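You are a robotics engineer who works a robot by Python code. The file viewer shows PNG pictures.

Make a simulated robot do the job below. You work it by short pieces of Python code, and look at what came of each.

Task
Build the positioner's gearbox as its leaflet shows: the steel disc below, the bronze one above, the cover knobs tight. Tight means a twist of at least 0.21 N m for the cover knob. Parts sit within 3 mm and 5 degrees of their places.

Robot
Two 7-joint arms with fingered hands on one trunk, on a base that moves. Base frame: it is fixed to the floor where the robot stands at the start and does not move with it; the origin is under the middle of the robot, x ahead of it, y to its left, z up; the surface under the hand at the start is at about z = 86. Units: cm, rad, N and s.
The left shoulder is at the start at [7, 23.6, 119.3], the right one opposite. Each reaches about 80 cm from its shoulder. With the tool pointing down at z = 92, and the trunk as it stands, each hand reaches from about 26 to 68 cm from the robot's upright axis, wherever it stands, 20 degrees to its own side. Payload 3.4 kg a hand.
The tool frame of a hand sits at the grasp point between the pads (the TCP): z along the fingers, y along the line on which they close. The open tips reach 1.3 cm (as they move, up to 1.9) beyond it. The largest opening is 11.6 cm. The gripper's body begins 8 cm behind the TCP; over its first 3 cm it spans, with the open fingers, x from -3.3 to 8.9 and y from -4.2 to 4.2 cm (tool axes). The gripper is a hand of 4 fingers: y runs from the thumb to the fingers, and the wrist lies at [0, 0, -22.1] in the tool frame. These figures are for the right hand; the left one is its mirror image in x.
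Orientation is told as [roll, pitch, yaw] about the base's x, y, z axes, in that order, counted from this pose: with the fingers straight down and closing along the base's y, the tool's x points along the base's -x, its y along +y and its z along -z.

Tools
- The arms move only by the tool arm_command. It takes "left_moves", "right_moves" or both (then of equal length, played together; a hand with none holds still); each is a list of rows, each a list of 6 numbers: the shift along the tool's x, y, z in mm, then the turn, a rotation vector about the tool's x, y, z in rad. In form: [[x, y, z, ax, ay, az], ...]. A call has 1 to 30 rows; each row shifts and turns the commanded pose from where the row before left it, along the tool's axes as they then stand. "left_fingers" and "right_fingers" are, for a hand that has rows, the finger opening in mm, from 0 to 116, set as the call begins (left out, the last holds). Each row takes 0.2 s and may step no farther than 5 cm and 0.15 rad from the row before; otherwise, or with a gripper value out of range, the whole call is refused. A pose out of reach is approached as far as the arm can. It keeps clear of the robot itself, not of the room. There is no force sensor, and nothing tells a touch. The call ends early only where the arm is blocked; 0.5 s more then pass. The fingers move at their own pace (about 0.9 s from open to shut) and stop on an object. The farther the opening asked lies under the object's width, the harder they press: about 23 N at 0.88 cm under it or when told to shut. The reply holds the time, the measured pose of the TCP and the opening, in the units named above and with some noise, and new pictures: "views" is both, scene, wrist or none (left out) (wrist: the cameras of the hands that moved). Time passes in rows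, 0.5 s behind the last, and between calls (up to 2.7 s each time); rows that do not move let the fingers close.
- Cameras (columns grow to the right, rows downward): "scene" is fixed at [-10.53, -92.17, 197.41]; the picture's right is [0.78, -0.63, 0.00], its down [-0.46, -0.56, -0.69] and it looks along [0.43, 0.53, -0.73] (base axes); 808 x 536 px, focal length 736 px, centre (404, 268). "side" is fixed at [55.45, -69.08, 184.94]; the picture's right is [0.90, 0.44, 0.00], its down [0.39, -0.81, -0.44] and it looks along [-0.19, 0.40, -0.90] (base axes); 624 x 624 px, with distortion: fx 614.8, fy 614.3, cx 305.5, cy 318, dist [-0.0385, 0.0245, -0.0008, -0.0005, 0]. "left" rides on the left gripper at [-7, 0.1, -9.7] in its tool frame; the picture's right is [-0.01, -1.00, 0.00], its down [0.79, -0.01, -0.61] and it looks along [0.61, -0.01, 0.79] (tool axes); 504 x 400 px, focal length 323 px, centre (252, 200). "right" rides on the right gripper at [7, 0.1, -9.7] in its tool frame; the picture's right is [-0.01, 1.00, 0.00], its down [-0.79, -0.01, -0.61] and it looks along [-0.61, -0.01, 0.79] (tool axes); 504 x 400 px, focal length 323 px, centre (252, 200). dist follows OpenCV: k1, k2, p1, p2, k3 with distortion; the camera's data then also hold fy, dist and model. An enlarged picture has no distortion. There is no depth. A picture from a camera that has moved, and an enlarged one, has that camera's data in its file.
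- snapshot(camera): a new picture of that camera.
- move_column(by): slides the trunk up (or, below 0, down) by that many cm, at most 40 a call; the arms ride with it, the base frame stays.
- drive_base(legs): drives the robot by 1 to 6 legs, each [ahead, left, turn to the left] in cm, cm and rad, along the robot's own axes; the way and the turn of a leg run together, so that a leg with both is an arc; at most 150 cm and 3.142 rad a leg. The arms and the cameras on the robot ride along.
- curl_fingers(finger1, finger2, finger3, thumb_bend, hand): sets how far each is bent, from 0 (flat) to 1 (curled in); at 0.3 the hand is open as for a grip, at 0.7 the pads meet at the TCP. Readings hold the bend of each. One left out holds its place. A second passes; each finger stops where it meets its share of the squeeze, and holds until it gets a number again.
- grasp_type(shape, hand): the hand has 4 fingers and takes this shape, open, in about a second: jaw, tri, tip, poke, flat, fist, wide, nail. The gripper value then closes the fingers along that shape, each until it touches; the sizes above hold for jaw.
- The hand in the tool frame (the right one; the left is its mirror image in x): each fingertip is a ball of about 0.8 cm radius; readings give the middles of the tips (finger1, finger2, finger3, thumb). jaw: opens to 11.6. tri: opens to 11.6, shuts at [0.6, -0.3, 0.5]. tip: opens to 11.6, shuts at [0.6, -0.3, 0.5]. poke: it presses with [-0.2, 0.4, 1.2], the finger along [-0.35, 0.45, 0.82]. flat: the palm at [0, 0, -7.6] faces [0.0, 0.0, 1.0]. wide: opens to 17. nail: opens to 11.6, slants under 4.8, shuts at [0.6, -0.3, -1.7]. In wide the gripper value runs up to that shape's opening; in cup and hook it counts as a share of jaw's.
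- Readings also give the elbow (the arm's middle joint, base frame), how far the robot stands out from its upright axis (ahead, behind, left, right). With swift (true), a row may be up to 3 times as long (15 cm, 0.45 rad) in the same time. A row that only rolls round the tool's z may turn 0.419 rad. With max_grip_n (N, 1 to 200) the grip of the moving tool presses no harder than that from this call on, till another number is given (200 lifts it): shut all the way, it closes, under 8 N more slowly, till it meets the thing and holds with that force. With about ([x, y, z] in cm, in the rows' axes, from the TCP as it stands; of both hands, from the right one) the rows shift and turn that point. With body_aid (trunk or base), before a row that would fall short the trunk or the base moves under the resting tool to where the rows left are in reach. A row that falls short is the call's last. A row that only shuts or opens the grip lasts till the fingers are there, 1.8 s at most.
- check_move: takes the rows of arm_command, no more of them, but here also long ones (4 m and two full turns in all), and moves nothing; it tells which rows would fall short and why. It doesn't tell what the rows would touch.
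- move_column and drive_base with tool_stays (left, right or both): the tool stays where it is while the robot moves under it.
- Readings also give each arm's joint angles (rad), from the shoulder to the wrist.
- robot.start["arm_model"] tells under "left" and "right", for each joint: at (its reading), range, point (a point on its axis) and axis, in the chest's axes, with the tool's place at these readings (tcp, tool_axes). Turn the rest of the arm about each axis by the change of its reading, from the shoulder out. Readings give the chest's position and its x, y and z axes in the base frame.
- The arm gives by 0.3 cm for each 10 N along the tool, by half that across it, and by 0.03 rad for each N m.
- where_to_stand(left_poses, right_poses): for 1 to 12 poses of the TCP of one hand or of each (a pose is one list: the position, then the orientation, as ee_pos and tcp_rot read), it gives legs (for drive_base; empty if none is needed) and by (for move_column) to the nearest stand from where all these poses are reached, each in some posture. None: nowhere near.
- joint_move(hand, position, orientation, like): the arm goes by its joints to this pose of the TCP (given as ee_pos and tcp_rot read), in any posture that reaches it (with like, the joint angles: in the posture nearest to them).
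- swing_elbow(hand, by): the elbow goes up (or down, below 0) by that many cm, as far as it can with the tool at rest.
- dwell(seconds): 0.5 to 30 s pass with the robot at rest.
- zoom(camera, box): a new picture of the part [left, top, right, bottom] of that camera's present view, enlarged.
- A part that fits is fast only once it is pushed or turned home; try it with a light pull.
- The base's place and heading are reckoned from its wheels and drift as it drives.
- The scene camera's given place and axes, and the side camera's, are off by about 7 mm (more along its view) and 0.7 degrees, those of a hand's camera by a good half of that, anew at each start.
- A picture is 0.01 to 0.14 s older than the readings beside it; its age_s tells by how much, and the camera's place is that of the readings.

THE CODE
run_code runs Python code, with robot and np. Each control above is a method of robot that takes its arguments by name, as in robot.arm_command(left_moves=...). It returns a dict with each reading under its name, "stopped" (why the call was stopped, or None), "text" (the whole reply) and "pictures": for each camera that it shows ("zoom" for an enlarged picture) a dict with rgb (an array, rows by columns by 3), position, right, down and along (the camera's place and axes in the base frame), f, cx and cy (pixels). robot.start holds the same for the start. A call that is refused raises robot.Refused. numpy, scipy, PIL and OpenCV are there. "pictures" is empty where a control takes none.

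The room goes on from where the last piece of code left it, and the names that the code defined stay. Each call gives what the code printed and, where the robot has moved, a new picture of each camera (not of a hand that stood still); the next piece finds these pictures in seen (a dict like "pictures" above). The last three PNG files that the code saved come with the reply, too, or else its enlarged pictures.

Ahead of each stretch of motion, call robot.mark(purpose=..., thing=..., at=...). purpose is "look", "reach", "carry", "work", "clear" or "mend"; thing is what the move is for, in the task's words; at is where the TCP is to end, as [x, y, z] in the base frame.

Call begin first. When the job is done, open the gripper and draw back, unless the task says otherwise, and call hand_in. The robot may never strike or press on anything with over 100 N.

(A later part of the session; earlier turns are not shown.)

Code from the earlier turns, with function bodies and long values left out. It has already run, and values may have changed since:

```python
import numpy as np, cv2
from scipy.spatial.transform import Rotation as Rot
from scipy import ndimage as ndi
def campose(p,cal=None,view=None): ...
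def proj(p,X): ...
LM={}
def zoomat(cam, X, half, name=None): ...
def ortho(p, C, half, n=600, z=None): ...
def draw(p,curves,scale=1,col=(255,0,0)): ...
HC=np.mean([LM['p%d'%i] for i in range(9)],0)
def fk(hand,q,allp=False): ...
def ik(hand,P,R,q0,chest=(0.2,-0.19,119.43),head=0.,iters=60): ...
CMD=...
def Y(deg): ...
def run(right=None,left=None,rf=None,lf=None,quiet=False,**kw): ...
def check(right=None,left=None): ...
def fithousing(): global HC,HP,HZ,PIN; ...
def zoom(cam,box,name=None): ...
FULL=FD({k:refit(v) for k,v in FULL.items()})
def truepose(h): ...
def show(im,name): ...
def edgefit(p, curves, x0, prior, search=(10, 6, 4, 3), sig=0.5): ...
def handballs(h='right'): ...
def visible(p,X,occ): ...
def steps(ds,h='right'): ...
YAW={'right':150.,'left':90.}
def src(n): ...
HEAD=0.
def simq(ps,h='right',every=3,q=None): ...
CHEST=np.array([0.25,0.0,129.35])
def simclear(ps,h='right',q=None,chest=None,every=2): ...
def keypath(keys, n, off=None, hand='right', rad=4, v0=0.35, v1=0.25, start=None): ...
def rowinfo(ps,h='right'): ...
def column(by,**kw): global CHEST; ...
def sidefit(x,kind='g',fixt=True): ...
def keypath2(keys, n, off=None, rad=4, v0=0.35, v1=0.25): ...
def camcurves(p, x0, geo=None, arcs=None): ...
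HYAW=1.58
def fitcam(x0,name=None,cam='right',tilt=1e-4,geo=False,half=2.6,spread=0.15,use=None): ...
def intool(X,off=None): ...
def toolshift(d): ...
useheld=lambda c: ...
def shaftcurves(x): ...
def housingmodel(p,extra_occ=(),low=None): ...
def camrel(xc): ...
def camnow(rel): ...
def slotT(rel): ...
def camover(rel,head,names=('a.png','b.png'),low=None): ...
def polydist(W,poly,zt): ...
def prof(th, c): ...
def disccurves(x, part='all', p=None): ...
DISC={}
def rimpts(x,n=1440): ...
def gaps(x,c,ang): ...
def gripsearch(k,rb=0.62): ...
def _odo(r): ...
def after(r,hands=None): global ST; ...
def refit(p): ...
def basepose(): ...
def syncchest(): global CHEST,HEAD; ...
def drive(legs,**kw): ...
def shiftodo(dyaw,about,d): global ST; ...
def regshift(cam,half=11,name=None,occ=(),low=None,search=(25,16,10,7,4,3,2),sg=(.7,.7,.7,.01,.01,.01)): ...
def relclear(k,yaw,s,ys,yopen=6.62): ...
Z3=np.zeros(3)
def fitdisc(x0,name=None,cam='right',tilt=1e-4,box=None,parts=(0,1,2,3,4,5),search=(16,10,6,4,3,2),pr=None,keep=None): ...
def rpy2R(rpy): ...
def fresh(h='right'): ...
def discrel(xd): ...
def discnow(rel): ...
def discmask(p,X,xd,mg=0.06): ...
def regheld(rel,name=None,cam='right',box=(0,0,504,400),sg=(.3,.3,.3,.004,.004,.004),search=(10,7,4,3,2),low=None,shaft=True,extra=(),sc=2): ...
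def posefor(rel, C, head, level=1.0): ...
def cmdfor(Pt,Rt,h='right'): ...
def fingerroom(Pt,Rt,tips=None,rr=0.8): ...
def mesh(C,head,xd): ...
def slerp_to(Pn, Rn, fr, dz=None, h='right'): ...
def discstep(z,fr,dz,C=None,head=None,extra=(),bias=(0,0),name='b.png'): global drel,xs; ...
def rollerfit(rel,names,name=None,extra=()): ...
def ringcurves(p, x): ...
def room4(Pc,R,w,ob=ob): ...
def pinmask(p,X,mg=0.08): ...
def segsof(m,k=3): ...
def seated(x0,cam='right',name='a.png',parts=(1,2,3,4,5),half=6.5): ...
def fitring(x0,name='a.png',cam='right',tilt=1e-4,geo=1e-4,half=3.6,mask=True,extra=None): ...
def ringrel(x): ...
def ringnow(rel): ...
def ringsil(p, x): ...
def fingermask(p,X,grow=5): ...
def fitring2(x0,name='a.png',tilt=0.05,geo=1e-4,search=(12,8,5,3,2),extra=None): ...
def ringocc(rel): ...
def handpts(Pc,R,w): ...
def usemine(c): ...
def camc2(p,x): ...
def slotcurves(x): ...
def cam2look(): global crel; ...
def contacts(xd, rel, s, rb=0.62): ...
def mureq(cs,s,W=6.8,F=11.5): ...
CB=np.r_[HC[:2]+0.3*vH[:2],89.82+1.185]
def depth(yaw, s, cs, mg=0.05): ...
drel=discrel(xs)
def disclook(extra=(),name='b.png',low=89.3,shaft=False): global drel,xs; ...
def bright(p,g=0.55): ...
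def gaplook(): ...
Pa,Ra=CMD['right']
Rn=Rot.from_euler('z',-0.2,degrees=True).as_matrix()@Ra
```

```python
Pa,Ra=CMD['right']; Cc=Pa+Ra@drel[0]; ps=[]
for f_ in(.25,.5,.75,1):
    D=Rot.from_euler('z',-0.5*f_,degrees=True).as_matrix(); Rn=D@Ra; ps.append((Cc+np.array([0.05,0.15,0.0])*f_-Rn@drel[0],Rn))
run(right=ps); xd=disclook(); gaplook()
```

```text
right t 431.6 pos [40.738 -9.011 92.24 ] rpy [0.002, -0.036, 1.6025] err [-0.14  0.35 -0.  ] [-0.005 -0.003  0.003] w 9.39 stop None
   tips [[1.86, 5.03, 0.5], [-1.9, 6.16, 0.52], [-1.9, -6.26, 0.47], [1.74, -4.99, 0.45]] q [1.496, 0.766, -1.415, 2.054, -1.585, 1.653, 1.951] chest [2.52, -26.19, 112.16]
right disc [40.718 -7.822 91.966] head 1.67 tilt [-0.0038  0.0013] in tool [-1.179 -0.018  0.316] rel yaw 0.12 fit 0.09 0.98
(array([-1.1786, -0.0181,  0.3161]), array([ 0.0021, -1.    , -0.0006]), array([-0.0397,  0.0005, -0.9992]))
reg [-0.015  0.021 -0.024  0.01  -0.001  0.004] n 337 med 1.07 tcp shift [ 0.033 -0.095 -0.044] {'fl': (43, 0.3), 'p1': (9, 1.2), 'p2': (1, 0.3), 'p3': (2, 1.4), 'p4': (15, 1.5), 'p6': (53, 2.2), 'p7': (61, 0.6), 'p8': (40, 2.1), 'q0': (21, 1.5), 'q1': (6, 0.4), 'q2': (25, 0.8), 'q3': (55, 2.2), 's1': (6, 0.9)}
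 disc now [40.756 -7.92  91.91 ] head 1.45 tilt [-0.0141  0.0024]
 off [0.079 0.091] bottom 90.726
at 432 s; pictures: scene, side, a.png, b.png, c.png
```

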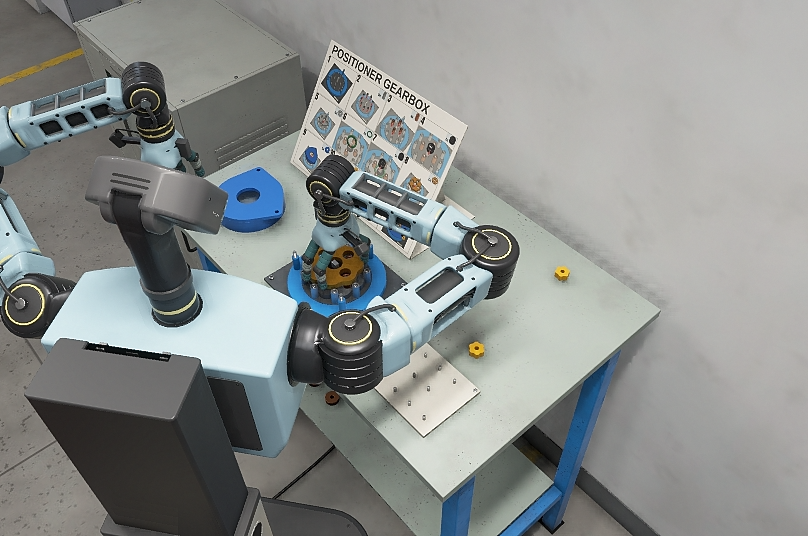

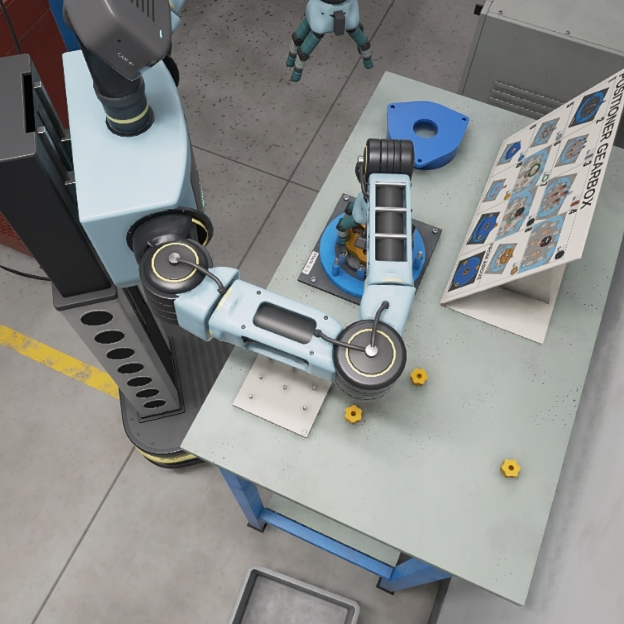

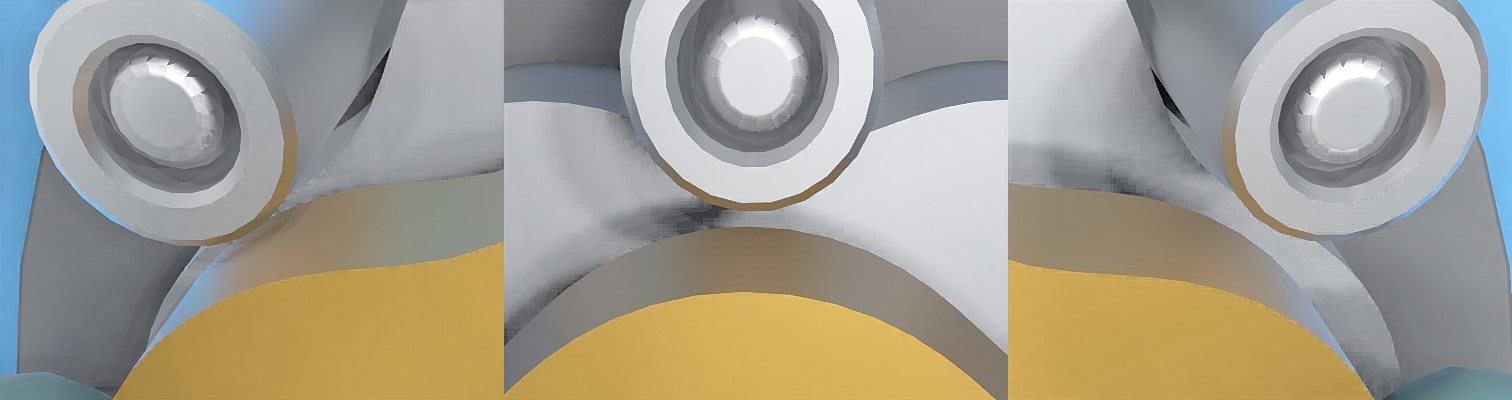

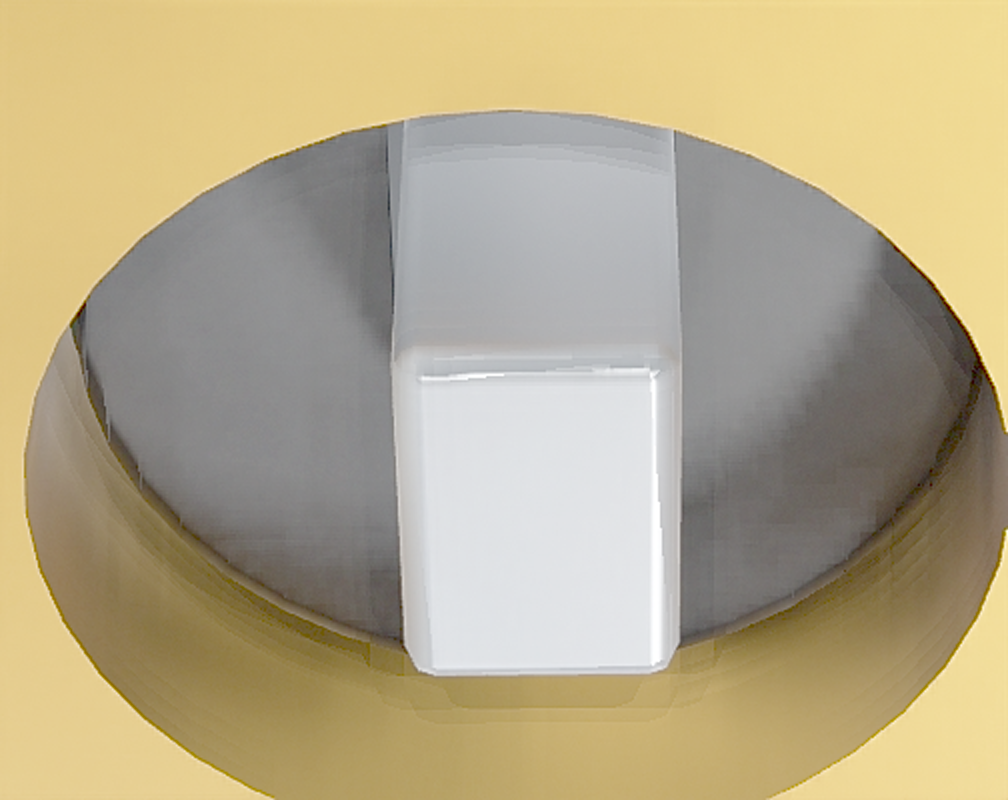

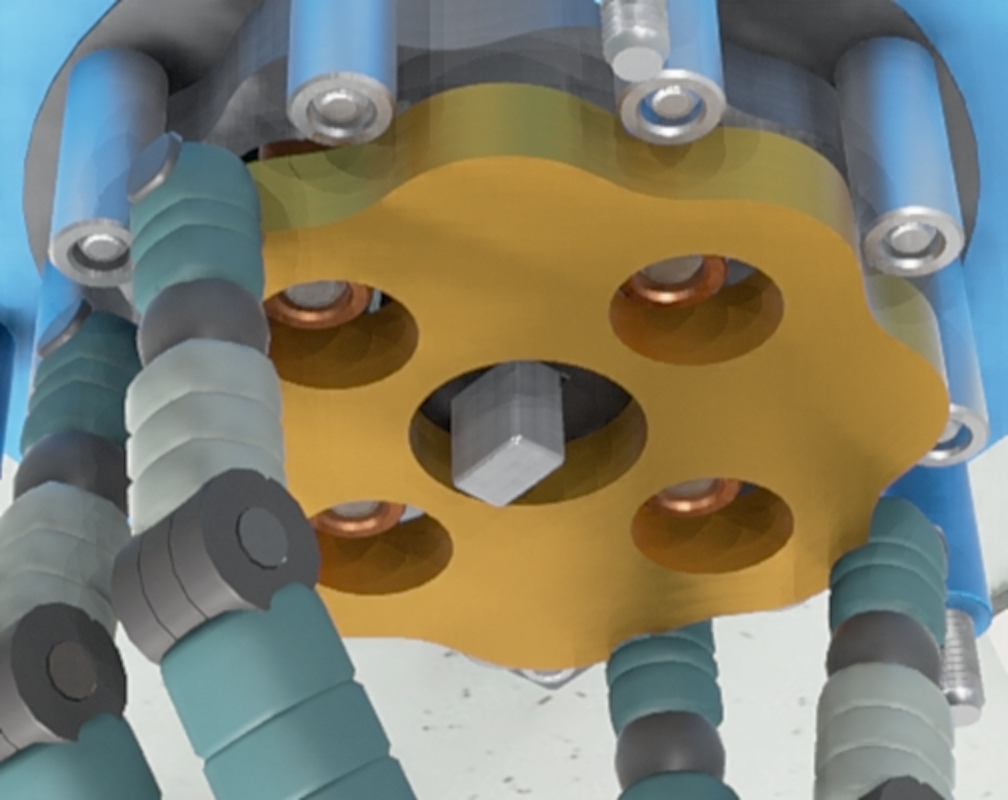

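```python
robot.mark(purpose='carry',thing='bronze disc',at=[float(v) for v in CMD['right'][0]+[-0.08,-0.08,-0.98]])
run(right=steps([[-0.06,-0.06,-0.2],[-0.09,-0.08,-0.5],[-0.09,-0.08,-0.78],[-0.09,-0.08,-0.95],[-0.09,-0.08,-1.02]])); xd=disclook(low=91.0); print(fingerroom(*truepose('right')))
```

```text
right t 433.3 pos [40.728 -9.011 91.29 ] rpy [-0.002, -0.038, 1.6015] err [-0.06  0.43  0.07] [-0.003 -0.007  0.002] w 9.4 stop None
   tips [[1.86, 5.03, 0.5], [-1.9, 6.16, 0.52], [-1.9, -6.26, 0.47], [1.74, -4.99, 0.45]] q [1.478, 0.77, -1.428, 2.065, -1.609, 1.635, 1.957] chest [2.56, -26.17, 112.18]
right disc [40.728 -7.819 91.028] head 1.58 tilt [-0.0005 -0.0028] in tool [-1.181 -0.035  0.306] rel yaw 0.16 fit 0.13 0.99
(array([-1.1805, -0.0352,  0.3064]), array([ 0.0027, -1.    , -0.0007]), array([-0.0382,  0.0006, -0.9993]))
reg [-0.006 -0.084 -0.152  0.001  0.001  0.011] n 505 med 1.55 tcp shift [-0.007 -0.174  0.053] {'fl': (41, 0.2), 'p0': (1, 1.6), 'p1': (16, 1.5), 'p2': (28, 1.3), 'p3': (31, 1.4), 'p4': (25, 1.6), 'p5': (4, 0.6), 'p6': (48, 2.3), 'p7': (62, 1.5), 'p8': (38, 1.8), 'q0': (38, 2.2), 'q1': (31, 1.9), 'q2': (41, 1.6), 'q3': (93, 1.7), 's1': (7, 2.3), 's2': (1, 0.2)}
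 disc now [40.728 -7.994 91.079] head 1.15 tilt [-0.0019  0.005 ]
 off [0.051 0.017] bottom 89.895
[[(0.4, 'p5'), (0.8, 'p6')], [(0.65, 'p5'), (0.67, 'p4')], [(0.59, 'p0'), (0.78, 'p1')], [(0.36, 'p0'), (0.85, 'p8')]]
at 433 s; pictures: scene, right, side, b.png
```

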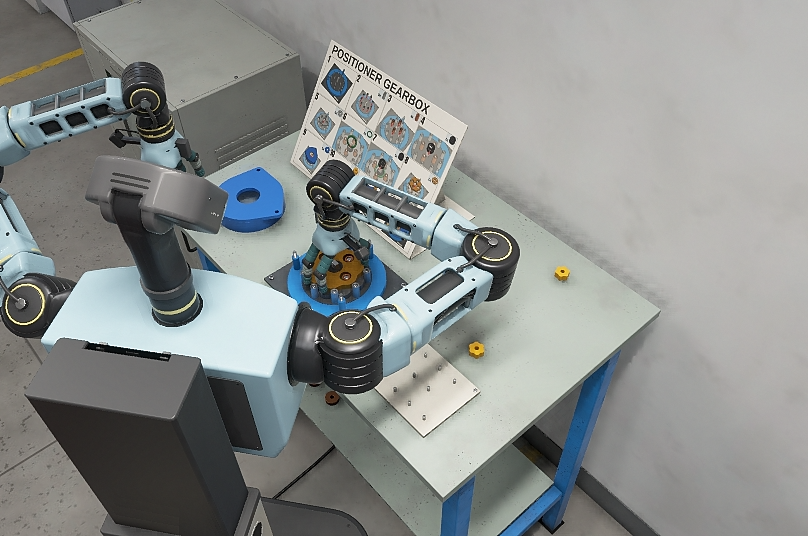

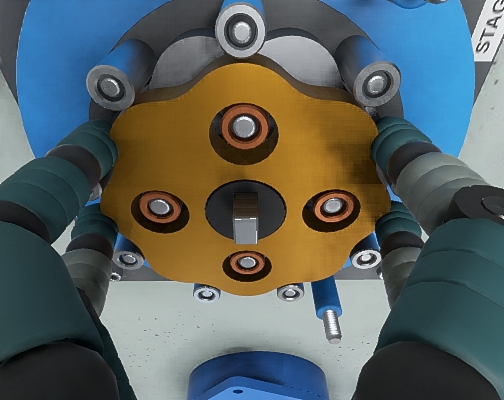

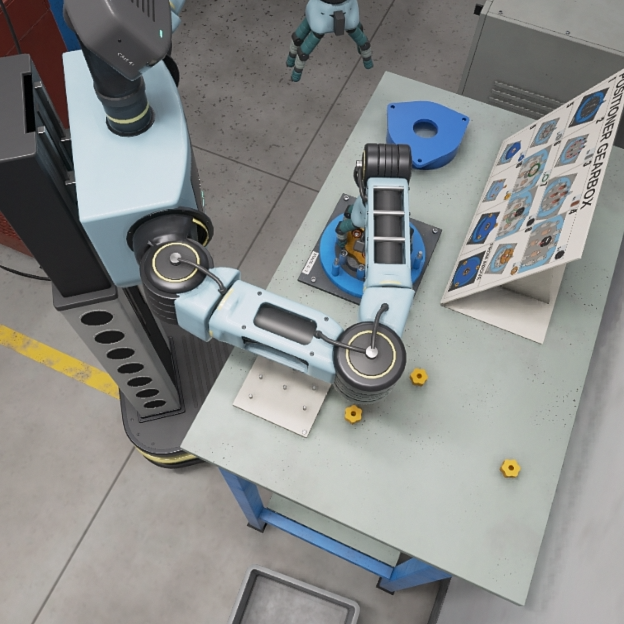

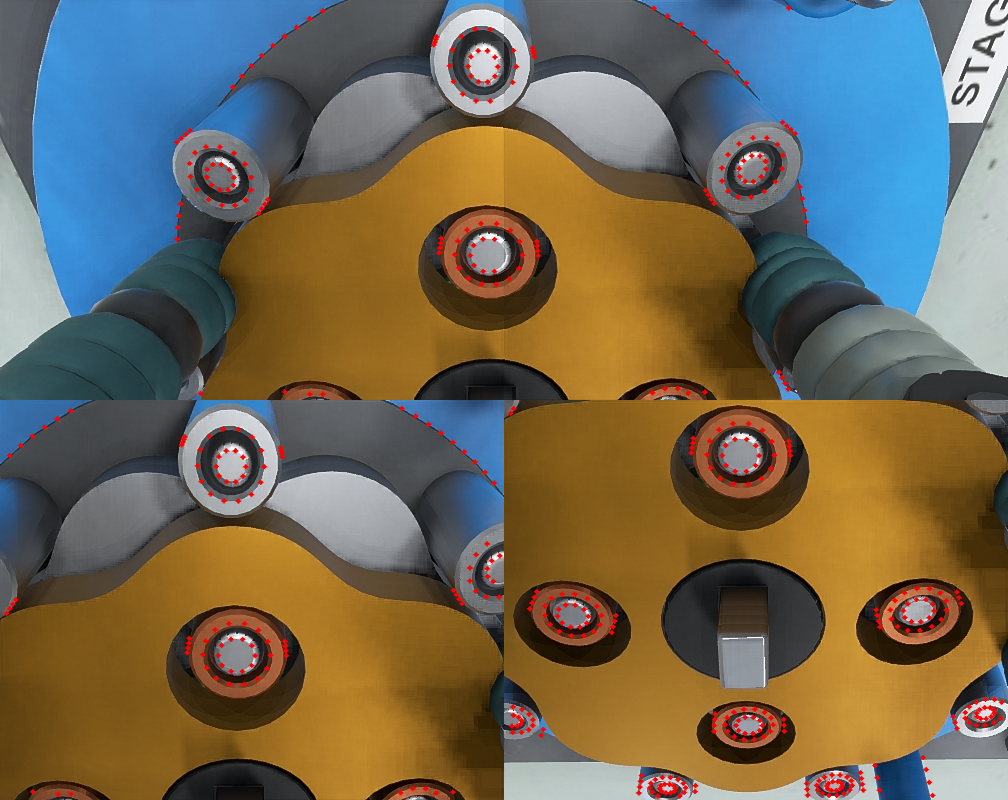

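```python
Pq,Rq=truepose('right')
for w in(5.4,5.8,6.2,6.5,6.8): print(w,[f[0] for f in fingerroom(Pq,Rq,[[1.9,w,.5],[-1.9,max(w,6.3),.5],[-1.9,-max(w,6.3),.5],[1.9,-w,.5]])])
robot.mark(purpose='clear',thing='bronze disc',at=[float(v) for v in CMD['right'][0]+[0,0,5]])
r=robot.curl_fingers(finger1=0.365,finger2=0.29,finger3=0.29,thumb_bend=0.365,hand='right'); after(r)
run(right=steps([[0,0,z] for z in(0.3,1.0,2.2,3.6,4.7,5.2)])); fresh()
dH,rv=regshift('right',name='b.png',low=91.0,sg=(.4,.4,.4,.003,.003,.004),search=(10,7,4,3,2))
XD2=seated(np.r_[CB,np.radians(HYAW),0,0,DISC['db'][6:]],parts=(0,1,2,3,4,5))
```

```text
5.4 [(0.29, 'p5'), (0.65, 'p5'), (0.6, 'p0'), (0.33, 'p0')]
5.8 [(0.18, 'p5'), (0.65, 'p5'), (0.6, 'p0'), (0.23, 'p0')]
6.2 [(0.16, 'p5'), (0.65, 'p5'), (0.6, 'p0'), (0.22, 'p0')]
6.5 [(0.2, 'p5'), (0.68, 'p5'), (0.63, 'p0'), (0.26, 'p0')]
6.8 [(0.3, 'p5'), (0.76, 'p5'), (0.53, 's0'), (0.36, 'p0')]
right t 436.6 pos [40.698 -9.06  96.3  ] rpy [-0.002, -0.04, 1.6005] err [-0.09  0.38 -0.12] [-0.001 -0.006  0.001] w 9.9 stop None
   tips [[1.9, 5.65, 0.57], [-1.86, 6.76, 0.43], [-1.84, -6.82, 0.4], [1.88, -5.77, 0.49]] q [1.587, 0.756, -1.375, 2.039, -1.485, 1.712, 1.96] chest [2.5, -26.13, 111.98]
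housing reg right [-0.026 -0.1   -0.076 -0.001  0.001  0.002] n 495 med 0.66 inl 0.53
right shift at housing [ 0.005 -0.109  0.003] rot [ 0.001   0.0023 -0.0014] tcp shift [ 0.018 -0.115  0.002]
seated [40.741 -8.013 91.047] 1.49 [0.0002 0.0024] 0.14 0.99
at 437 s; pictures: scene, right, side, b.png, a.png
```

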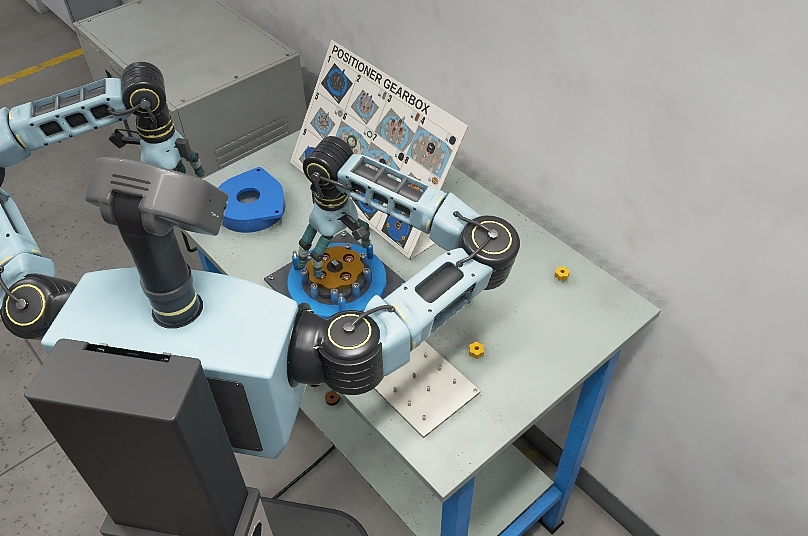

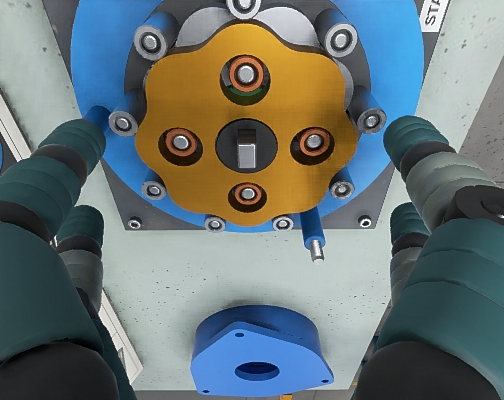

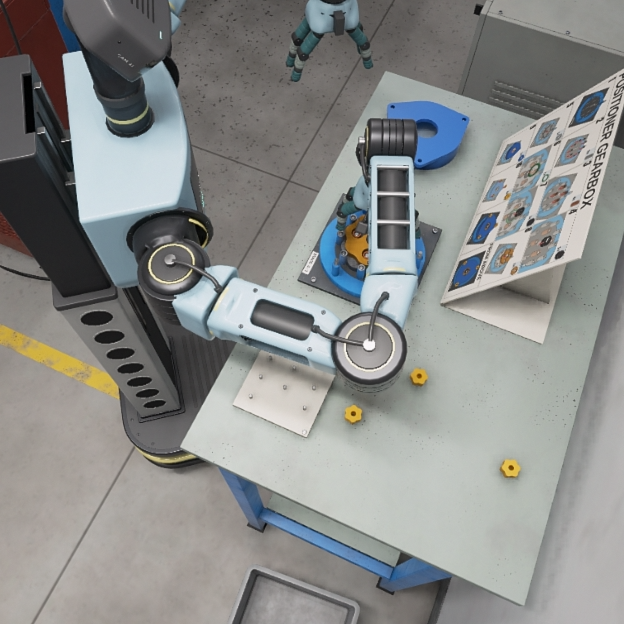

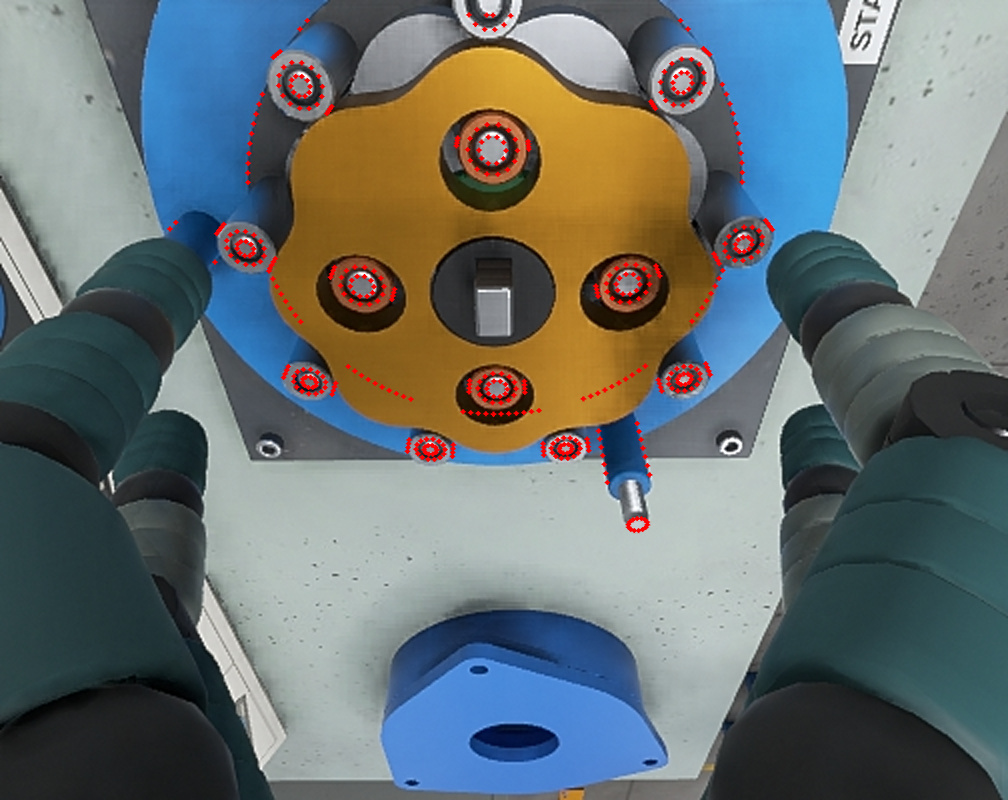

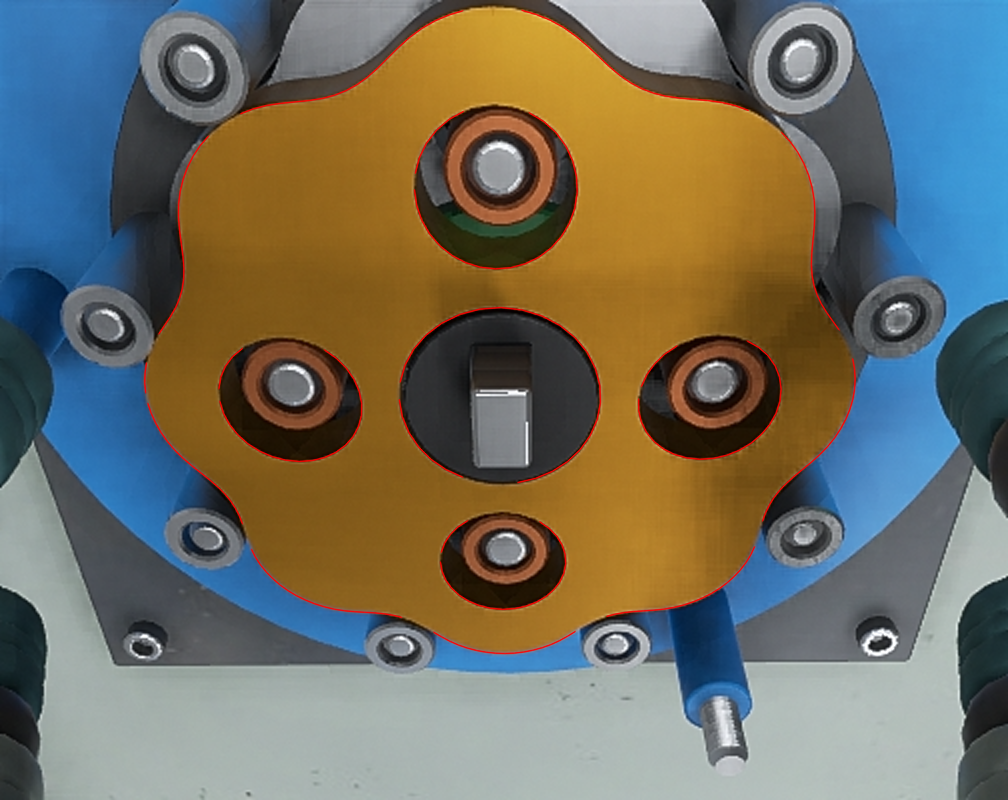

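```python
CV=np.array([39.25,22.1,88.0]); FULL.pop('left',None); fresh('left')
dH,rv=regshift('left',half=10,low=91.0,sg=(.5,.5,.5,.005,.005,.005))
pL=zoomat('left',CV,10); pR=zoomat('right',CV,8); pS=zoomat('scene',CV,9); pD=zoomat('side',CV,11)
show(cv2.resize(bright(pL,0.8),None,fx=2,fy=2,interpolation=cv2.INTER_CUBIC),'a.png'); show(cv2.resize(bright(pR,0.8),None,fx=2,fy=2,interpolation=cv2.INTER_CUBIC),'b.png'); show(np.hstack([bright(pS,0.8),cv2.resize(bright(pD,.8),(536,536))]),'c.png')
```

```text
housing reg left [-0.126 -0.499  0.006 -0.008  0.003  0.004] n 558 med 0.68 inl 0.55
left shift at housing [-0.126  0.108 -0.006] rot [-0.0031 -0.009  -0.0009] tcp shift [-0.265  0.179 -0.244]
at 437 s; pictures: a.png, b.png, c.png
```

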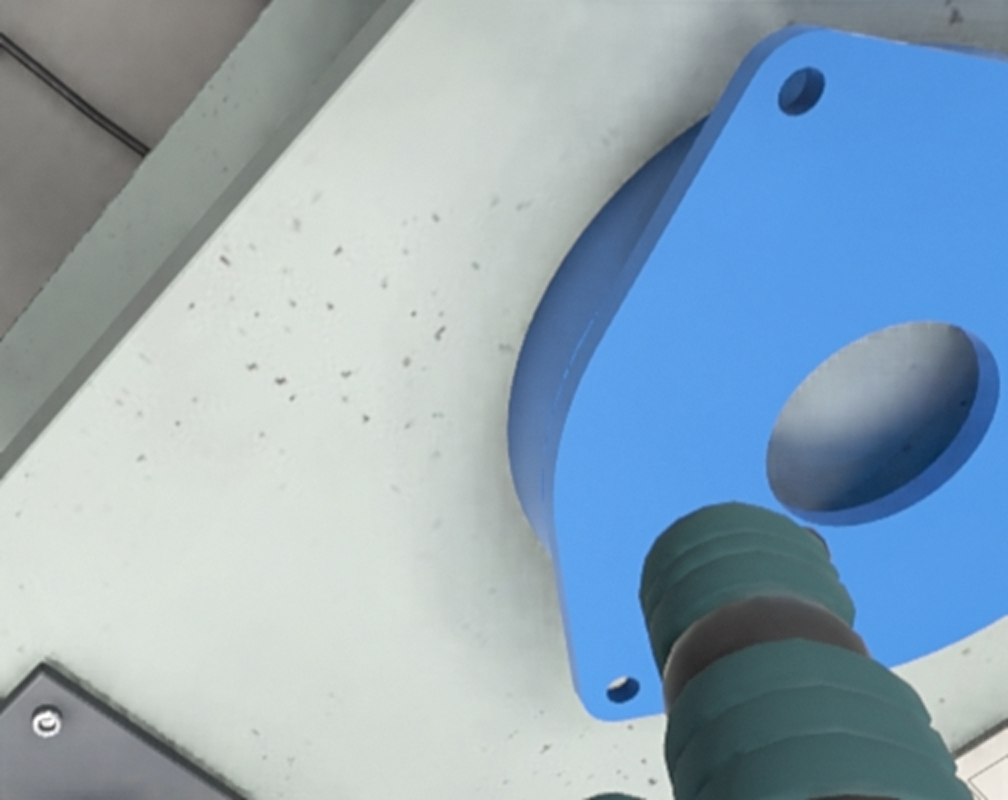

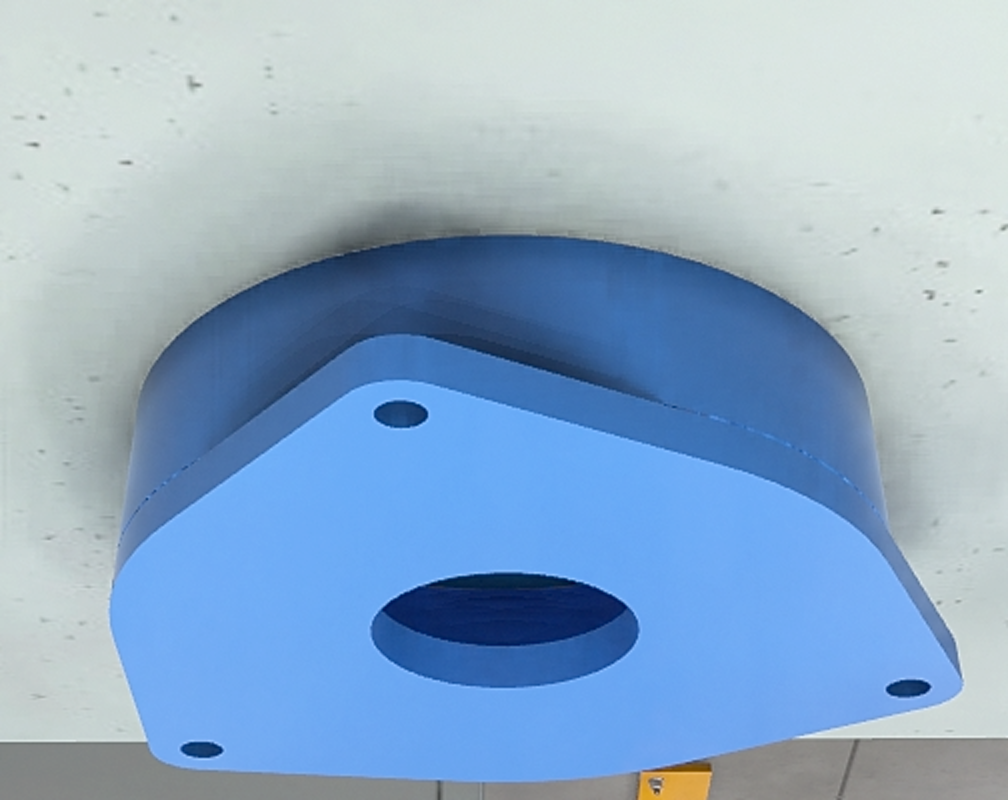

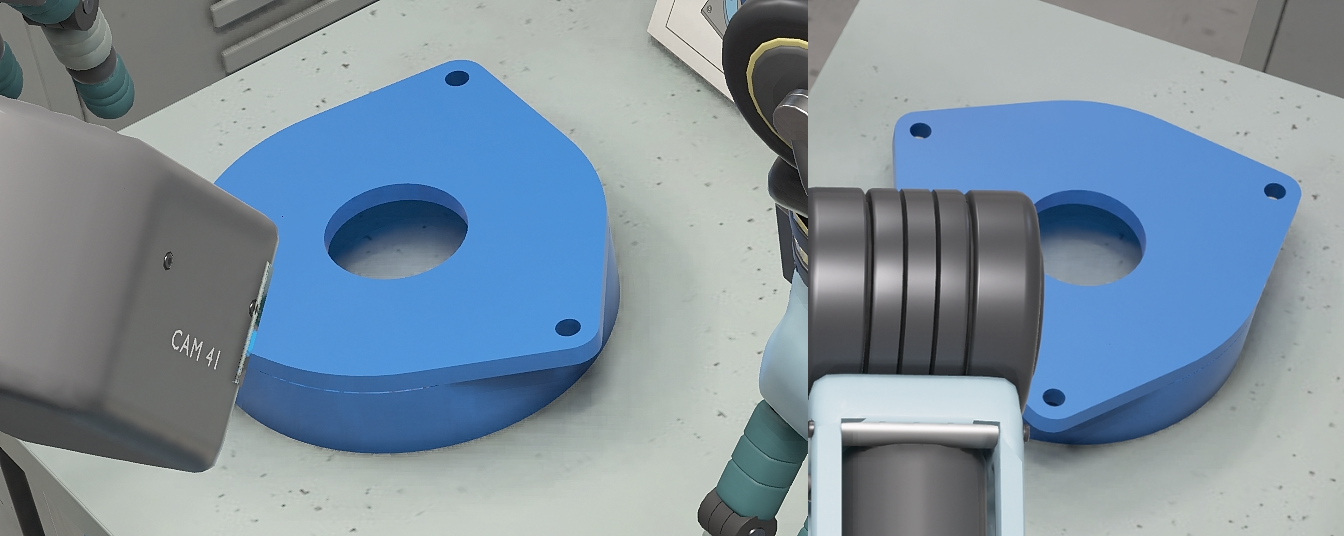

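```python
COV=np.array([7.65,1.1,8.58,0.43,2.55,3.85])  # R, ear r, hole circle, hole r, middle hole r, height
def covoutline(g,n=14):
    R_,re,Rh=g[:3]; al=np.arccos((R_-re)/Rh); out=[]
    e=lambda t:np.stack([np.cos(t),np.sin(t),0*t],-1)
    for k in range(3):
        a=k*2*np.pi/3; c=Rh*e(np.array(a)); t=np.linspace(0,1,n+2)[1:-1,None]
        A=R_*e(np.array(a-al)); B=c+re*e(np.array(a-al)); C_=c+re*e(np.array(a+al)); D=R_*e(np.array(a+al))
        out+=[A+(B-A)*t,c+re*e(np.linspace(a-al,a+al,6)),C_+(D-C_)*t,R_*e(np.linspace(a+al,a+2*np.pi/3-al,n))]
    return np.vstack(out)
def covM(x): return Rot.from_rotvec([x[4],x[5],0]).as_matrix()@Rot.from_euler('z',x[3]).as_matrix()
def covcurves(p,x,g=None):
    g=COV if g is None else g; M=covM(x); o,_=campose(p); O=(o-x[:3])@M; a0=np.arctan2(O[1],O[0]); e=lambda t:np.stack([np.cos(t),np.sin(t),0*t],-1); t=np.linspace(0,2*np.pi,17)[:-1]
    be=np.arccos(min(1,g[0]/np.hypot(O[0],O[1])))*0.8
    L=[covoutline(g),g[4]*e(np.linspace(0,2*np.pi,41)[:-1])]+[g[2]*e(np.array(k*2*np.pi/3))+g[3]*e(t) for k in range(3)]+[g[0]*e(a0+np.linspace(-be,be,30))-[0,0,g[5]]]
    return [x[:3]+c@M.T for c in L]
def bluemask(p,X,k=5):
    im=np.asarray(p['rgb']).astype(float); b=(im[...,2]>im[...,0]*1.5)&(im[...,2]>im[...,1]*1.2); m=ndi.binary_dilation(b,iterations=k)
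    uv=np.round(proj(p,X)).astype(int); ok_=(uv[:,0]>3)&(uv[:,0]<m.shape[1]-3)&(uv[:,1]>3)&(uv[:,1]<m.shape[0]-3); uv[~ok_]=0
    return m[uv[:,1],uv[:,0]]&ok_
def fitcov(p,x0,name=None,geo=None,tilt=1e-4,search=(14,9,6,4,3,2),skirt=True,hands=True,zp=.5,extra=None):
    cs0=covcurves(p,x0); occ=handballs('right')+handballs('left') if hands else []
    sg_=[(i,s) for i in range(6 if skirt else 5) for s in segsof(bluemask(p,cs0[i],12)&(visible(p,cs0[i],occ) if occ else True)&(True if extra is None else extra(p,cs0[i])))]
    def cv(x):
        cs=covcurves(p,x,x[6:] if geo else None); return [cs[i][s] for i,s in sg_]
    pr=np.array([.5,.5,zp,.1,tilt,tilt]); x1=np.array(x0[:6],float)
    if geo: pr=np.r_[pr,geo]; x1=np.r_[x1,COV]
    x,e,inl=edgefit(p,cv,x1,pr,search=search); print(p['cam'],'cover',x[:3].round(3),'head',np.degrees(x[3]).round(2),'tilt',x[4:6].round(4),x[6:].round(3),round(e,2),round(inl,2))
    im=draw(p,cv(x),2 if p['rgb'].shape[1]<600 else 1)
    if name: show(im,name)
    return x
x0=np.array([39.25,22.1,89.8,np.radians(43.35),0,0]); gp=[.1,.1,1e-4,.1,.1,.2]
xR=fitcov(pR,x0,'b.png',geo=gp,tilt=0.01); xL=fitcov(pL,x0,'a.png',geo=gp,tilt=.01); xS=fitcov(pS,x0,'c.png',geo=gp,zp=0.01); xD=fitcov(pD,x0,None,geo=gp,zp=0.01)
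```

```text
right cover [39.256 22.128 89.804] head 43.26 tilt [0.002  0.0021] [7.584 1.097 8.58  0.441 2.578 3.834] 0.08 0.99
left cover [39.278 22.147 89.781] head 43.16 tilt [-0.0017 -0.0074] [7.585 1.115 8.58  0.438 2.577 3.766] 0.11 0.91
scene cover [39.265 22.102 89.799] head 43.23 tilt [-0. -0.] [7.575 1.09  8.58  0.448 2.582 3.826] 0.06 0.99
side cover [39.261 22.126 89.802] head 43.22 tilt [-0. -0.] [7.586 1.101 8.58  0.447 2.584 3.821] 0.09 0.92
at 437 s; pictures: b.png, a.png, c.png
```

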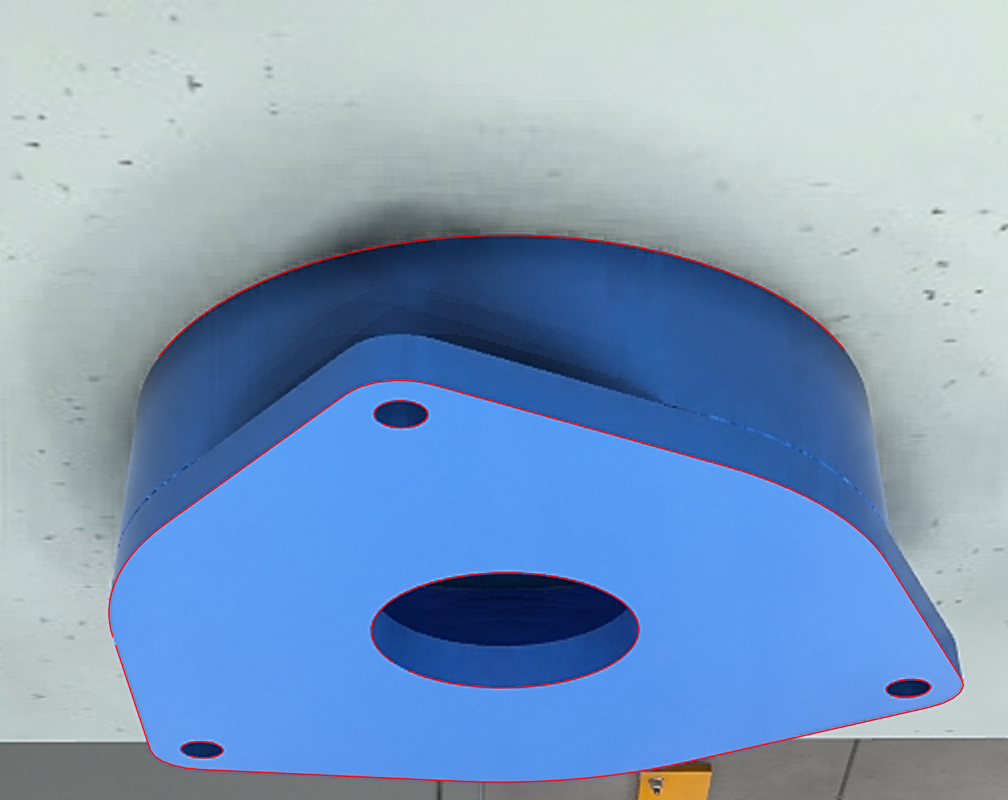

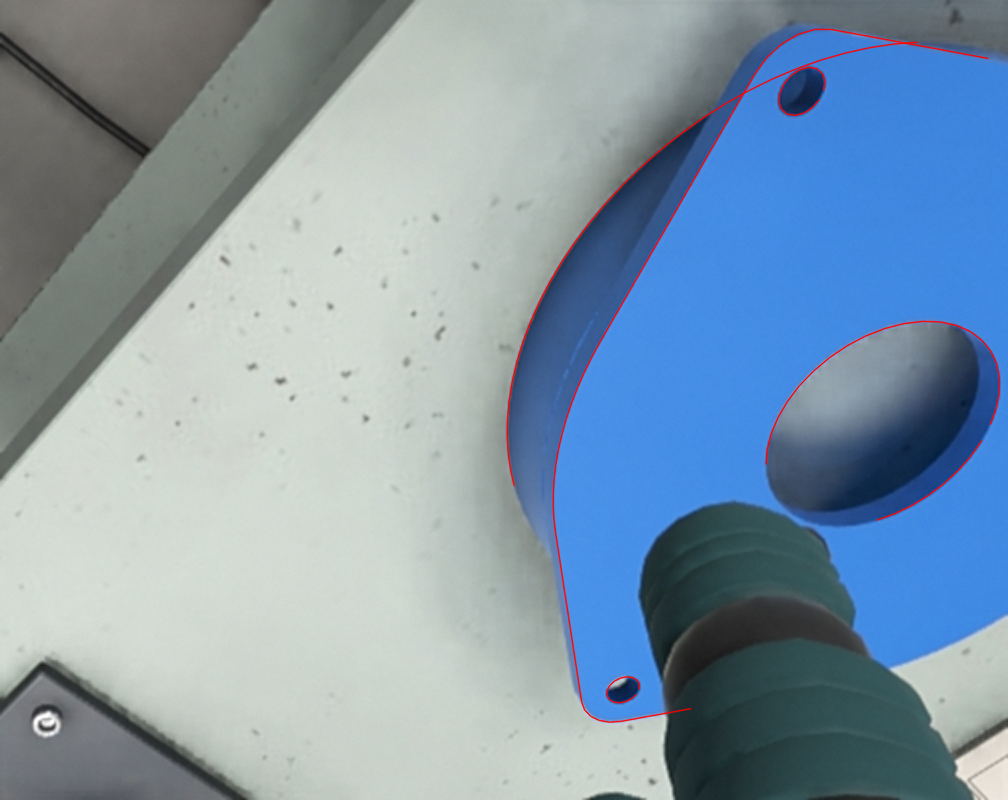

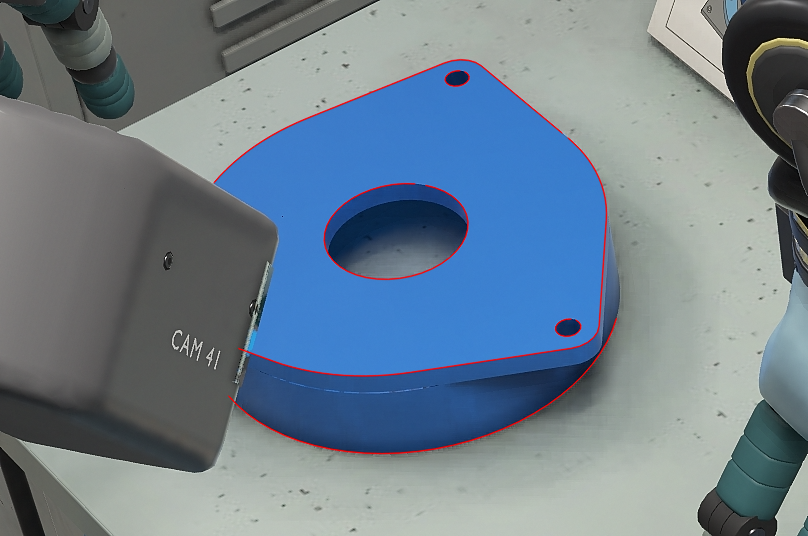

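```python
COV=np.array([7.58,1.1,8.58,0.445,2.58,3.83]); XC=np.array([39.26,22.12,89.80,np.radians(43.23),0,0])
ims=[];PK={}
for n in('n0','n1','n2'):
    p=zoomat('side',LM[n],2.5); PK[n]=p; ims.append(ortho(p,LM[n],2.4,450))
p=zoomat('scene',LM['n2'],2.5); PK['n2s']=p
show(np.hstack(ims),'a.png'); show(cv2.resize(p['rgb'][170:370,280:530],None,fx=3,fy=3,interpolation=cv2.INTER_CUBIC),'b.png')
```

```text
at 437 s; pictures: a.png, b.png
```

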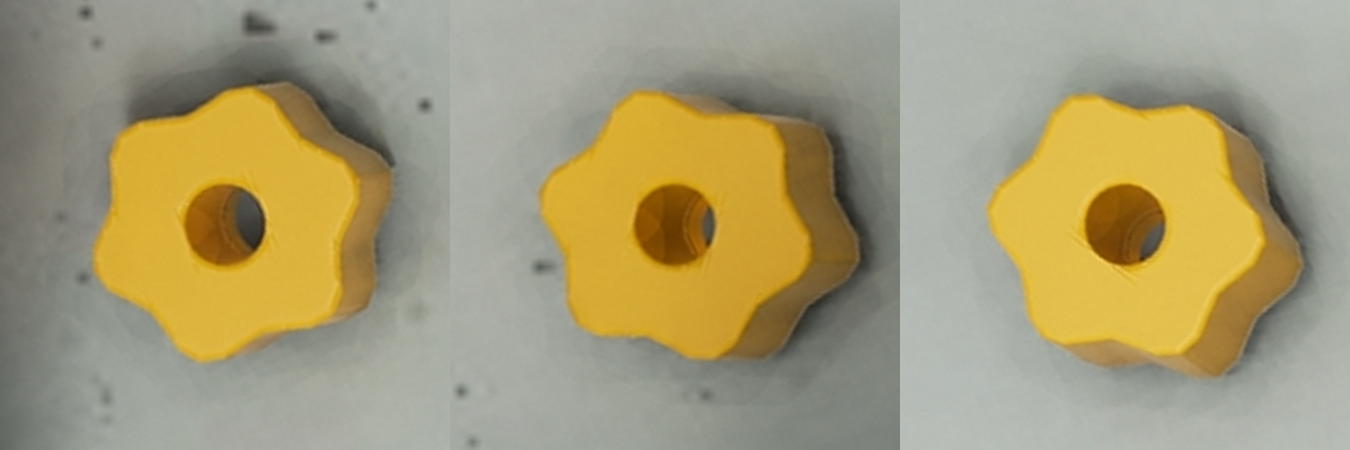

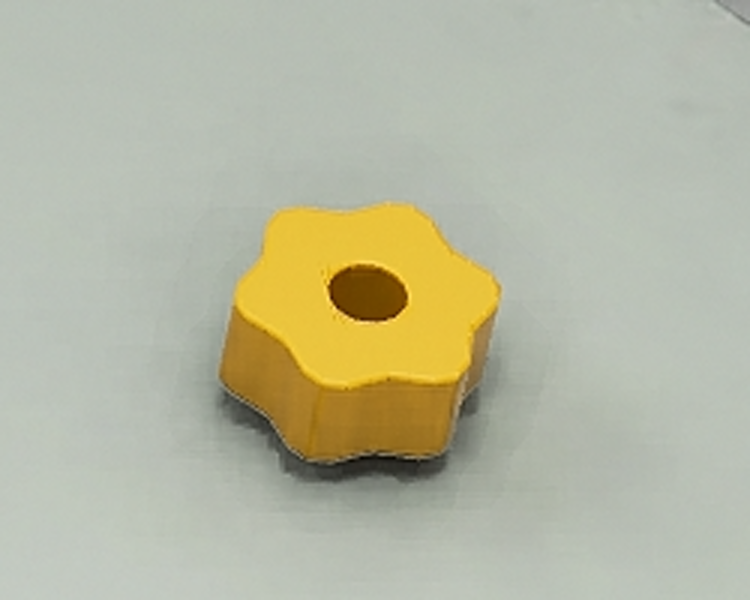

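```python
yl=43.23+90; ue=np.array([np.cos(XC[3]),np.sin(XC[3]),0])
PgL=np.r_[XC[:2]+0.645*ue[:2],88.1]; print(PgL,CMD['left'],YAW)
syncchest()
psl=keypath([(CMD['left'][0],YAW['left'],0),([33,19,102],132,0),(np.r_[PgL[:2],97],yl,0),(np.r_[PgL[:2],93.5],yl,0)],14,off=Z3,hand='left',rad=4); rowinfo(psl,'left'); q_=simq(psl,'left',every=4)
for P_,yy in((PgL,yl),(np.r_[HC[:2]+[0.645,0],96],91.58),(np.r_[HC[:2]+[0.645,0],90.2],91.58)):
    q_,e=ik('left',P_,Y(yy),q_,chest=CHEST,head=HEAD); print(q_.round(2),round(e,2),(Rot.from_euler('z',HEAD).as_matrix()@fk('left',q_,True)[2][3]+CHEST).round(0))
Pa,Ra=CMD['right']
psr=keypath([(Pa,91.6,2.3),([44,-15,98],103,1),([52,-25,98],130,0),([56,-27,97],140,0)],14,off=Z3,rad=4); rowinfo(psr)
print(check(right=psr,left=psl))
```

```text
[39.73   22.5618 88.1   ] (array([ 21.6865,  12.3474, 107.6   ]), array([[ 0.6438, -0.7652,  0.    ],
       [-0.7652, -0.6438,  0.    ],
       [-0.    ,  0.    , -1.    ]])) {'right': 92.07000000000001, 'left': np.float64(130.07839776940108)}
max step 23.0 max turn 0.005 n 14
0 [ 2.15  0.81 -1.7   1.88 -1.1   1.73  1.08] 0.0 elbow [ -6.  22. 123.] wrist [ 23.  13. 129.]
4 [ 2.04  0.65 -1.75  1.6  -1.2   1.67  0.95] 0.0 elbow [ -1.  21. 122.] wrist [ 29.  17. 126.]
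8 [ 1.9   0.42 -1.8   1.18 -1.26  1.61  0.78] 0.0 elbow [  6.  19. 120.] wrist [ 36.  21. 122.]
12 [ 1.77  0.26 -1.83  0.91 -1.29  1.53  0.67] 0.02 elbow [ 10.  17. 117.] wrist [ 40.  23. 116.]
13 [ 1.76  0.26 -1.83  0.91 -1.3   1.52  0.67] 0.01 elbow [ 10.  17. 116.] wrist [ 40.  23. 116.]
[ 1.67  0.26 -1.86  0.92 -1.33  1.43  0.67] 0.01 [ 10.  17. 114.]
[ 1.85 -0.12 -1.69  1.27 -1.26  1.51  0.7 ] 0.0 [ 16.   8. 119.]
[ 1.76 -0.13 -1.77  1.3  -1.33  1.41  0.72] 0.01 [ 16.   9. 116.]
max step 21.0 max turn 0.074 n 14
every row is in reach
left fingertips at the last pose, as now bent (base frame): [[33.5, 19.5, 93.1], [36.1, 16.7, 93.1], [45.7, 25.8, 93.1], [43.1, 28.6, 93.1]]
right fingertips at the last pose, as now bent (base frame): [[53.9, -32.2, 96.6], [50.3, -30.6, 96.7], [59.0, -20.1, 96.7], [61.2, -23.4, 96.6]]
at 437 s; pictures: scene, side
```

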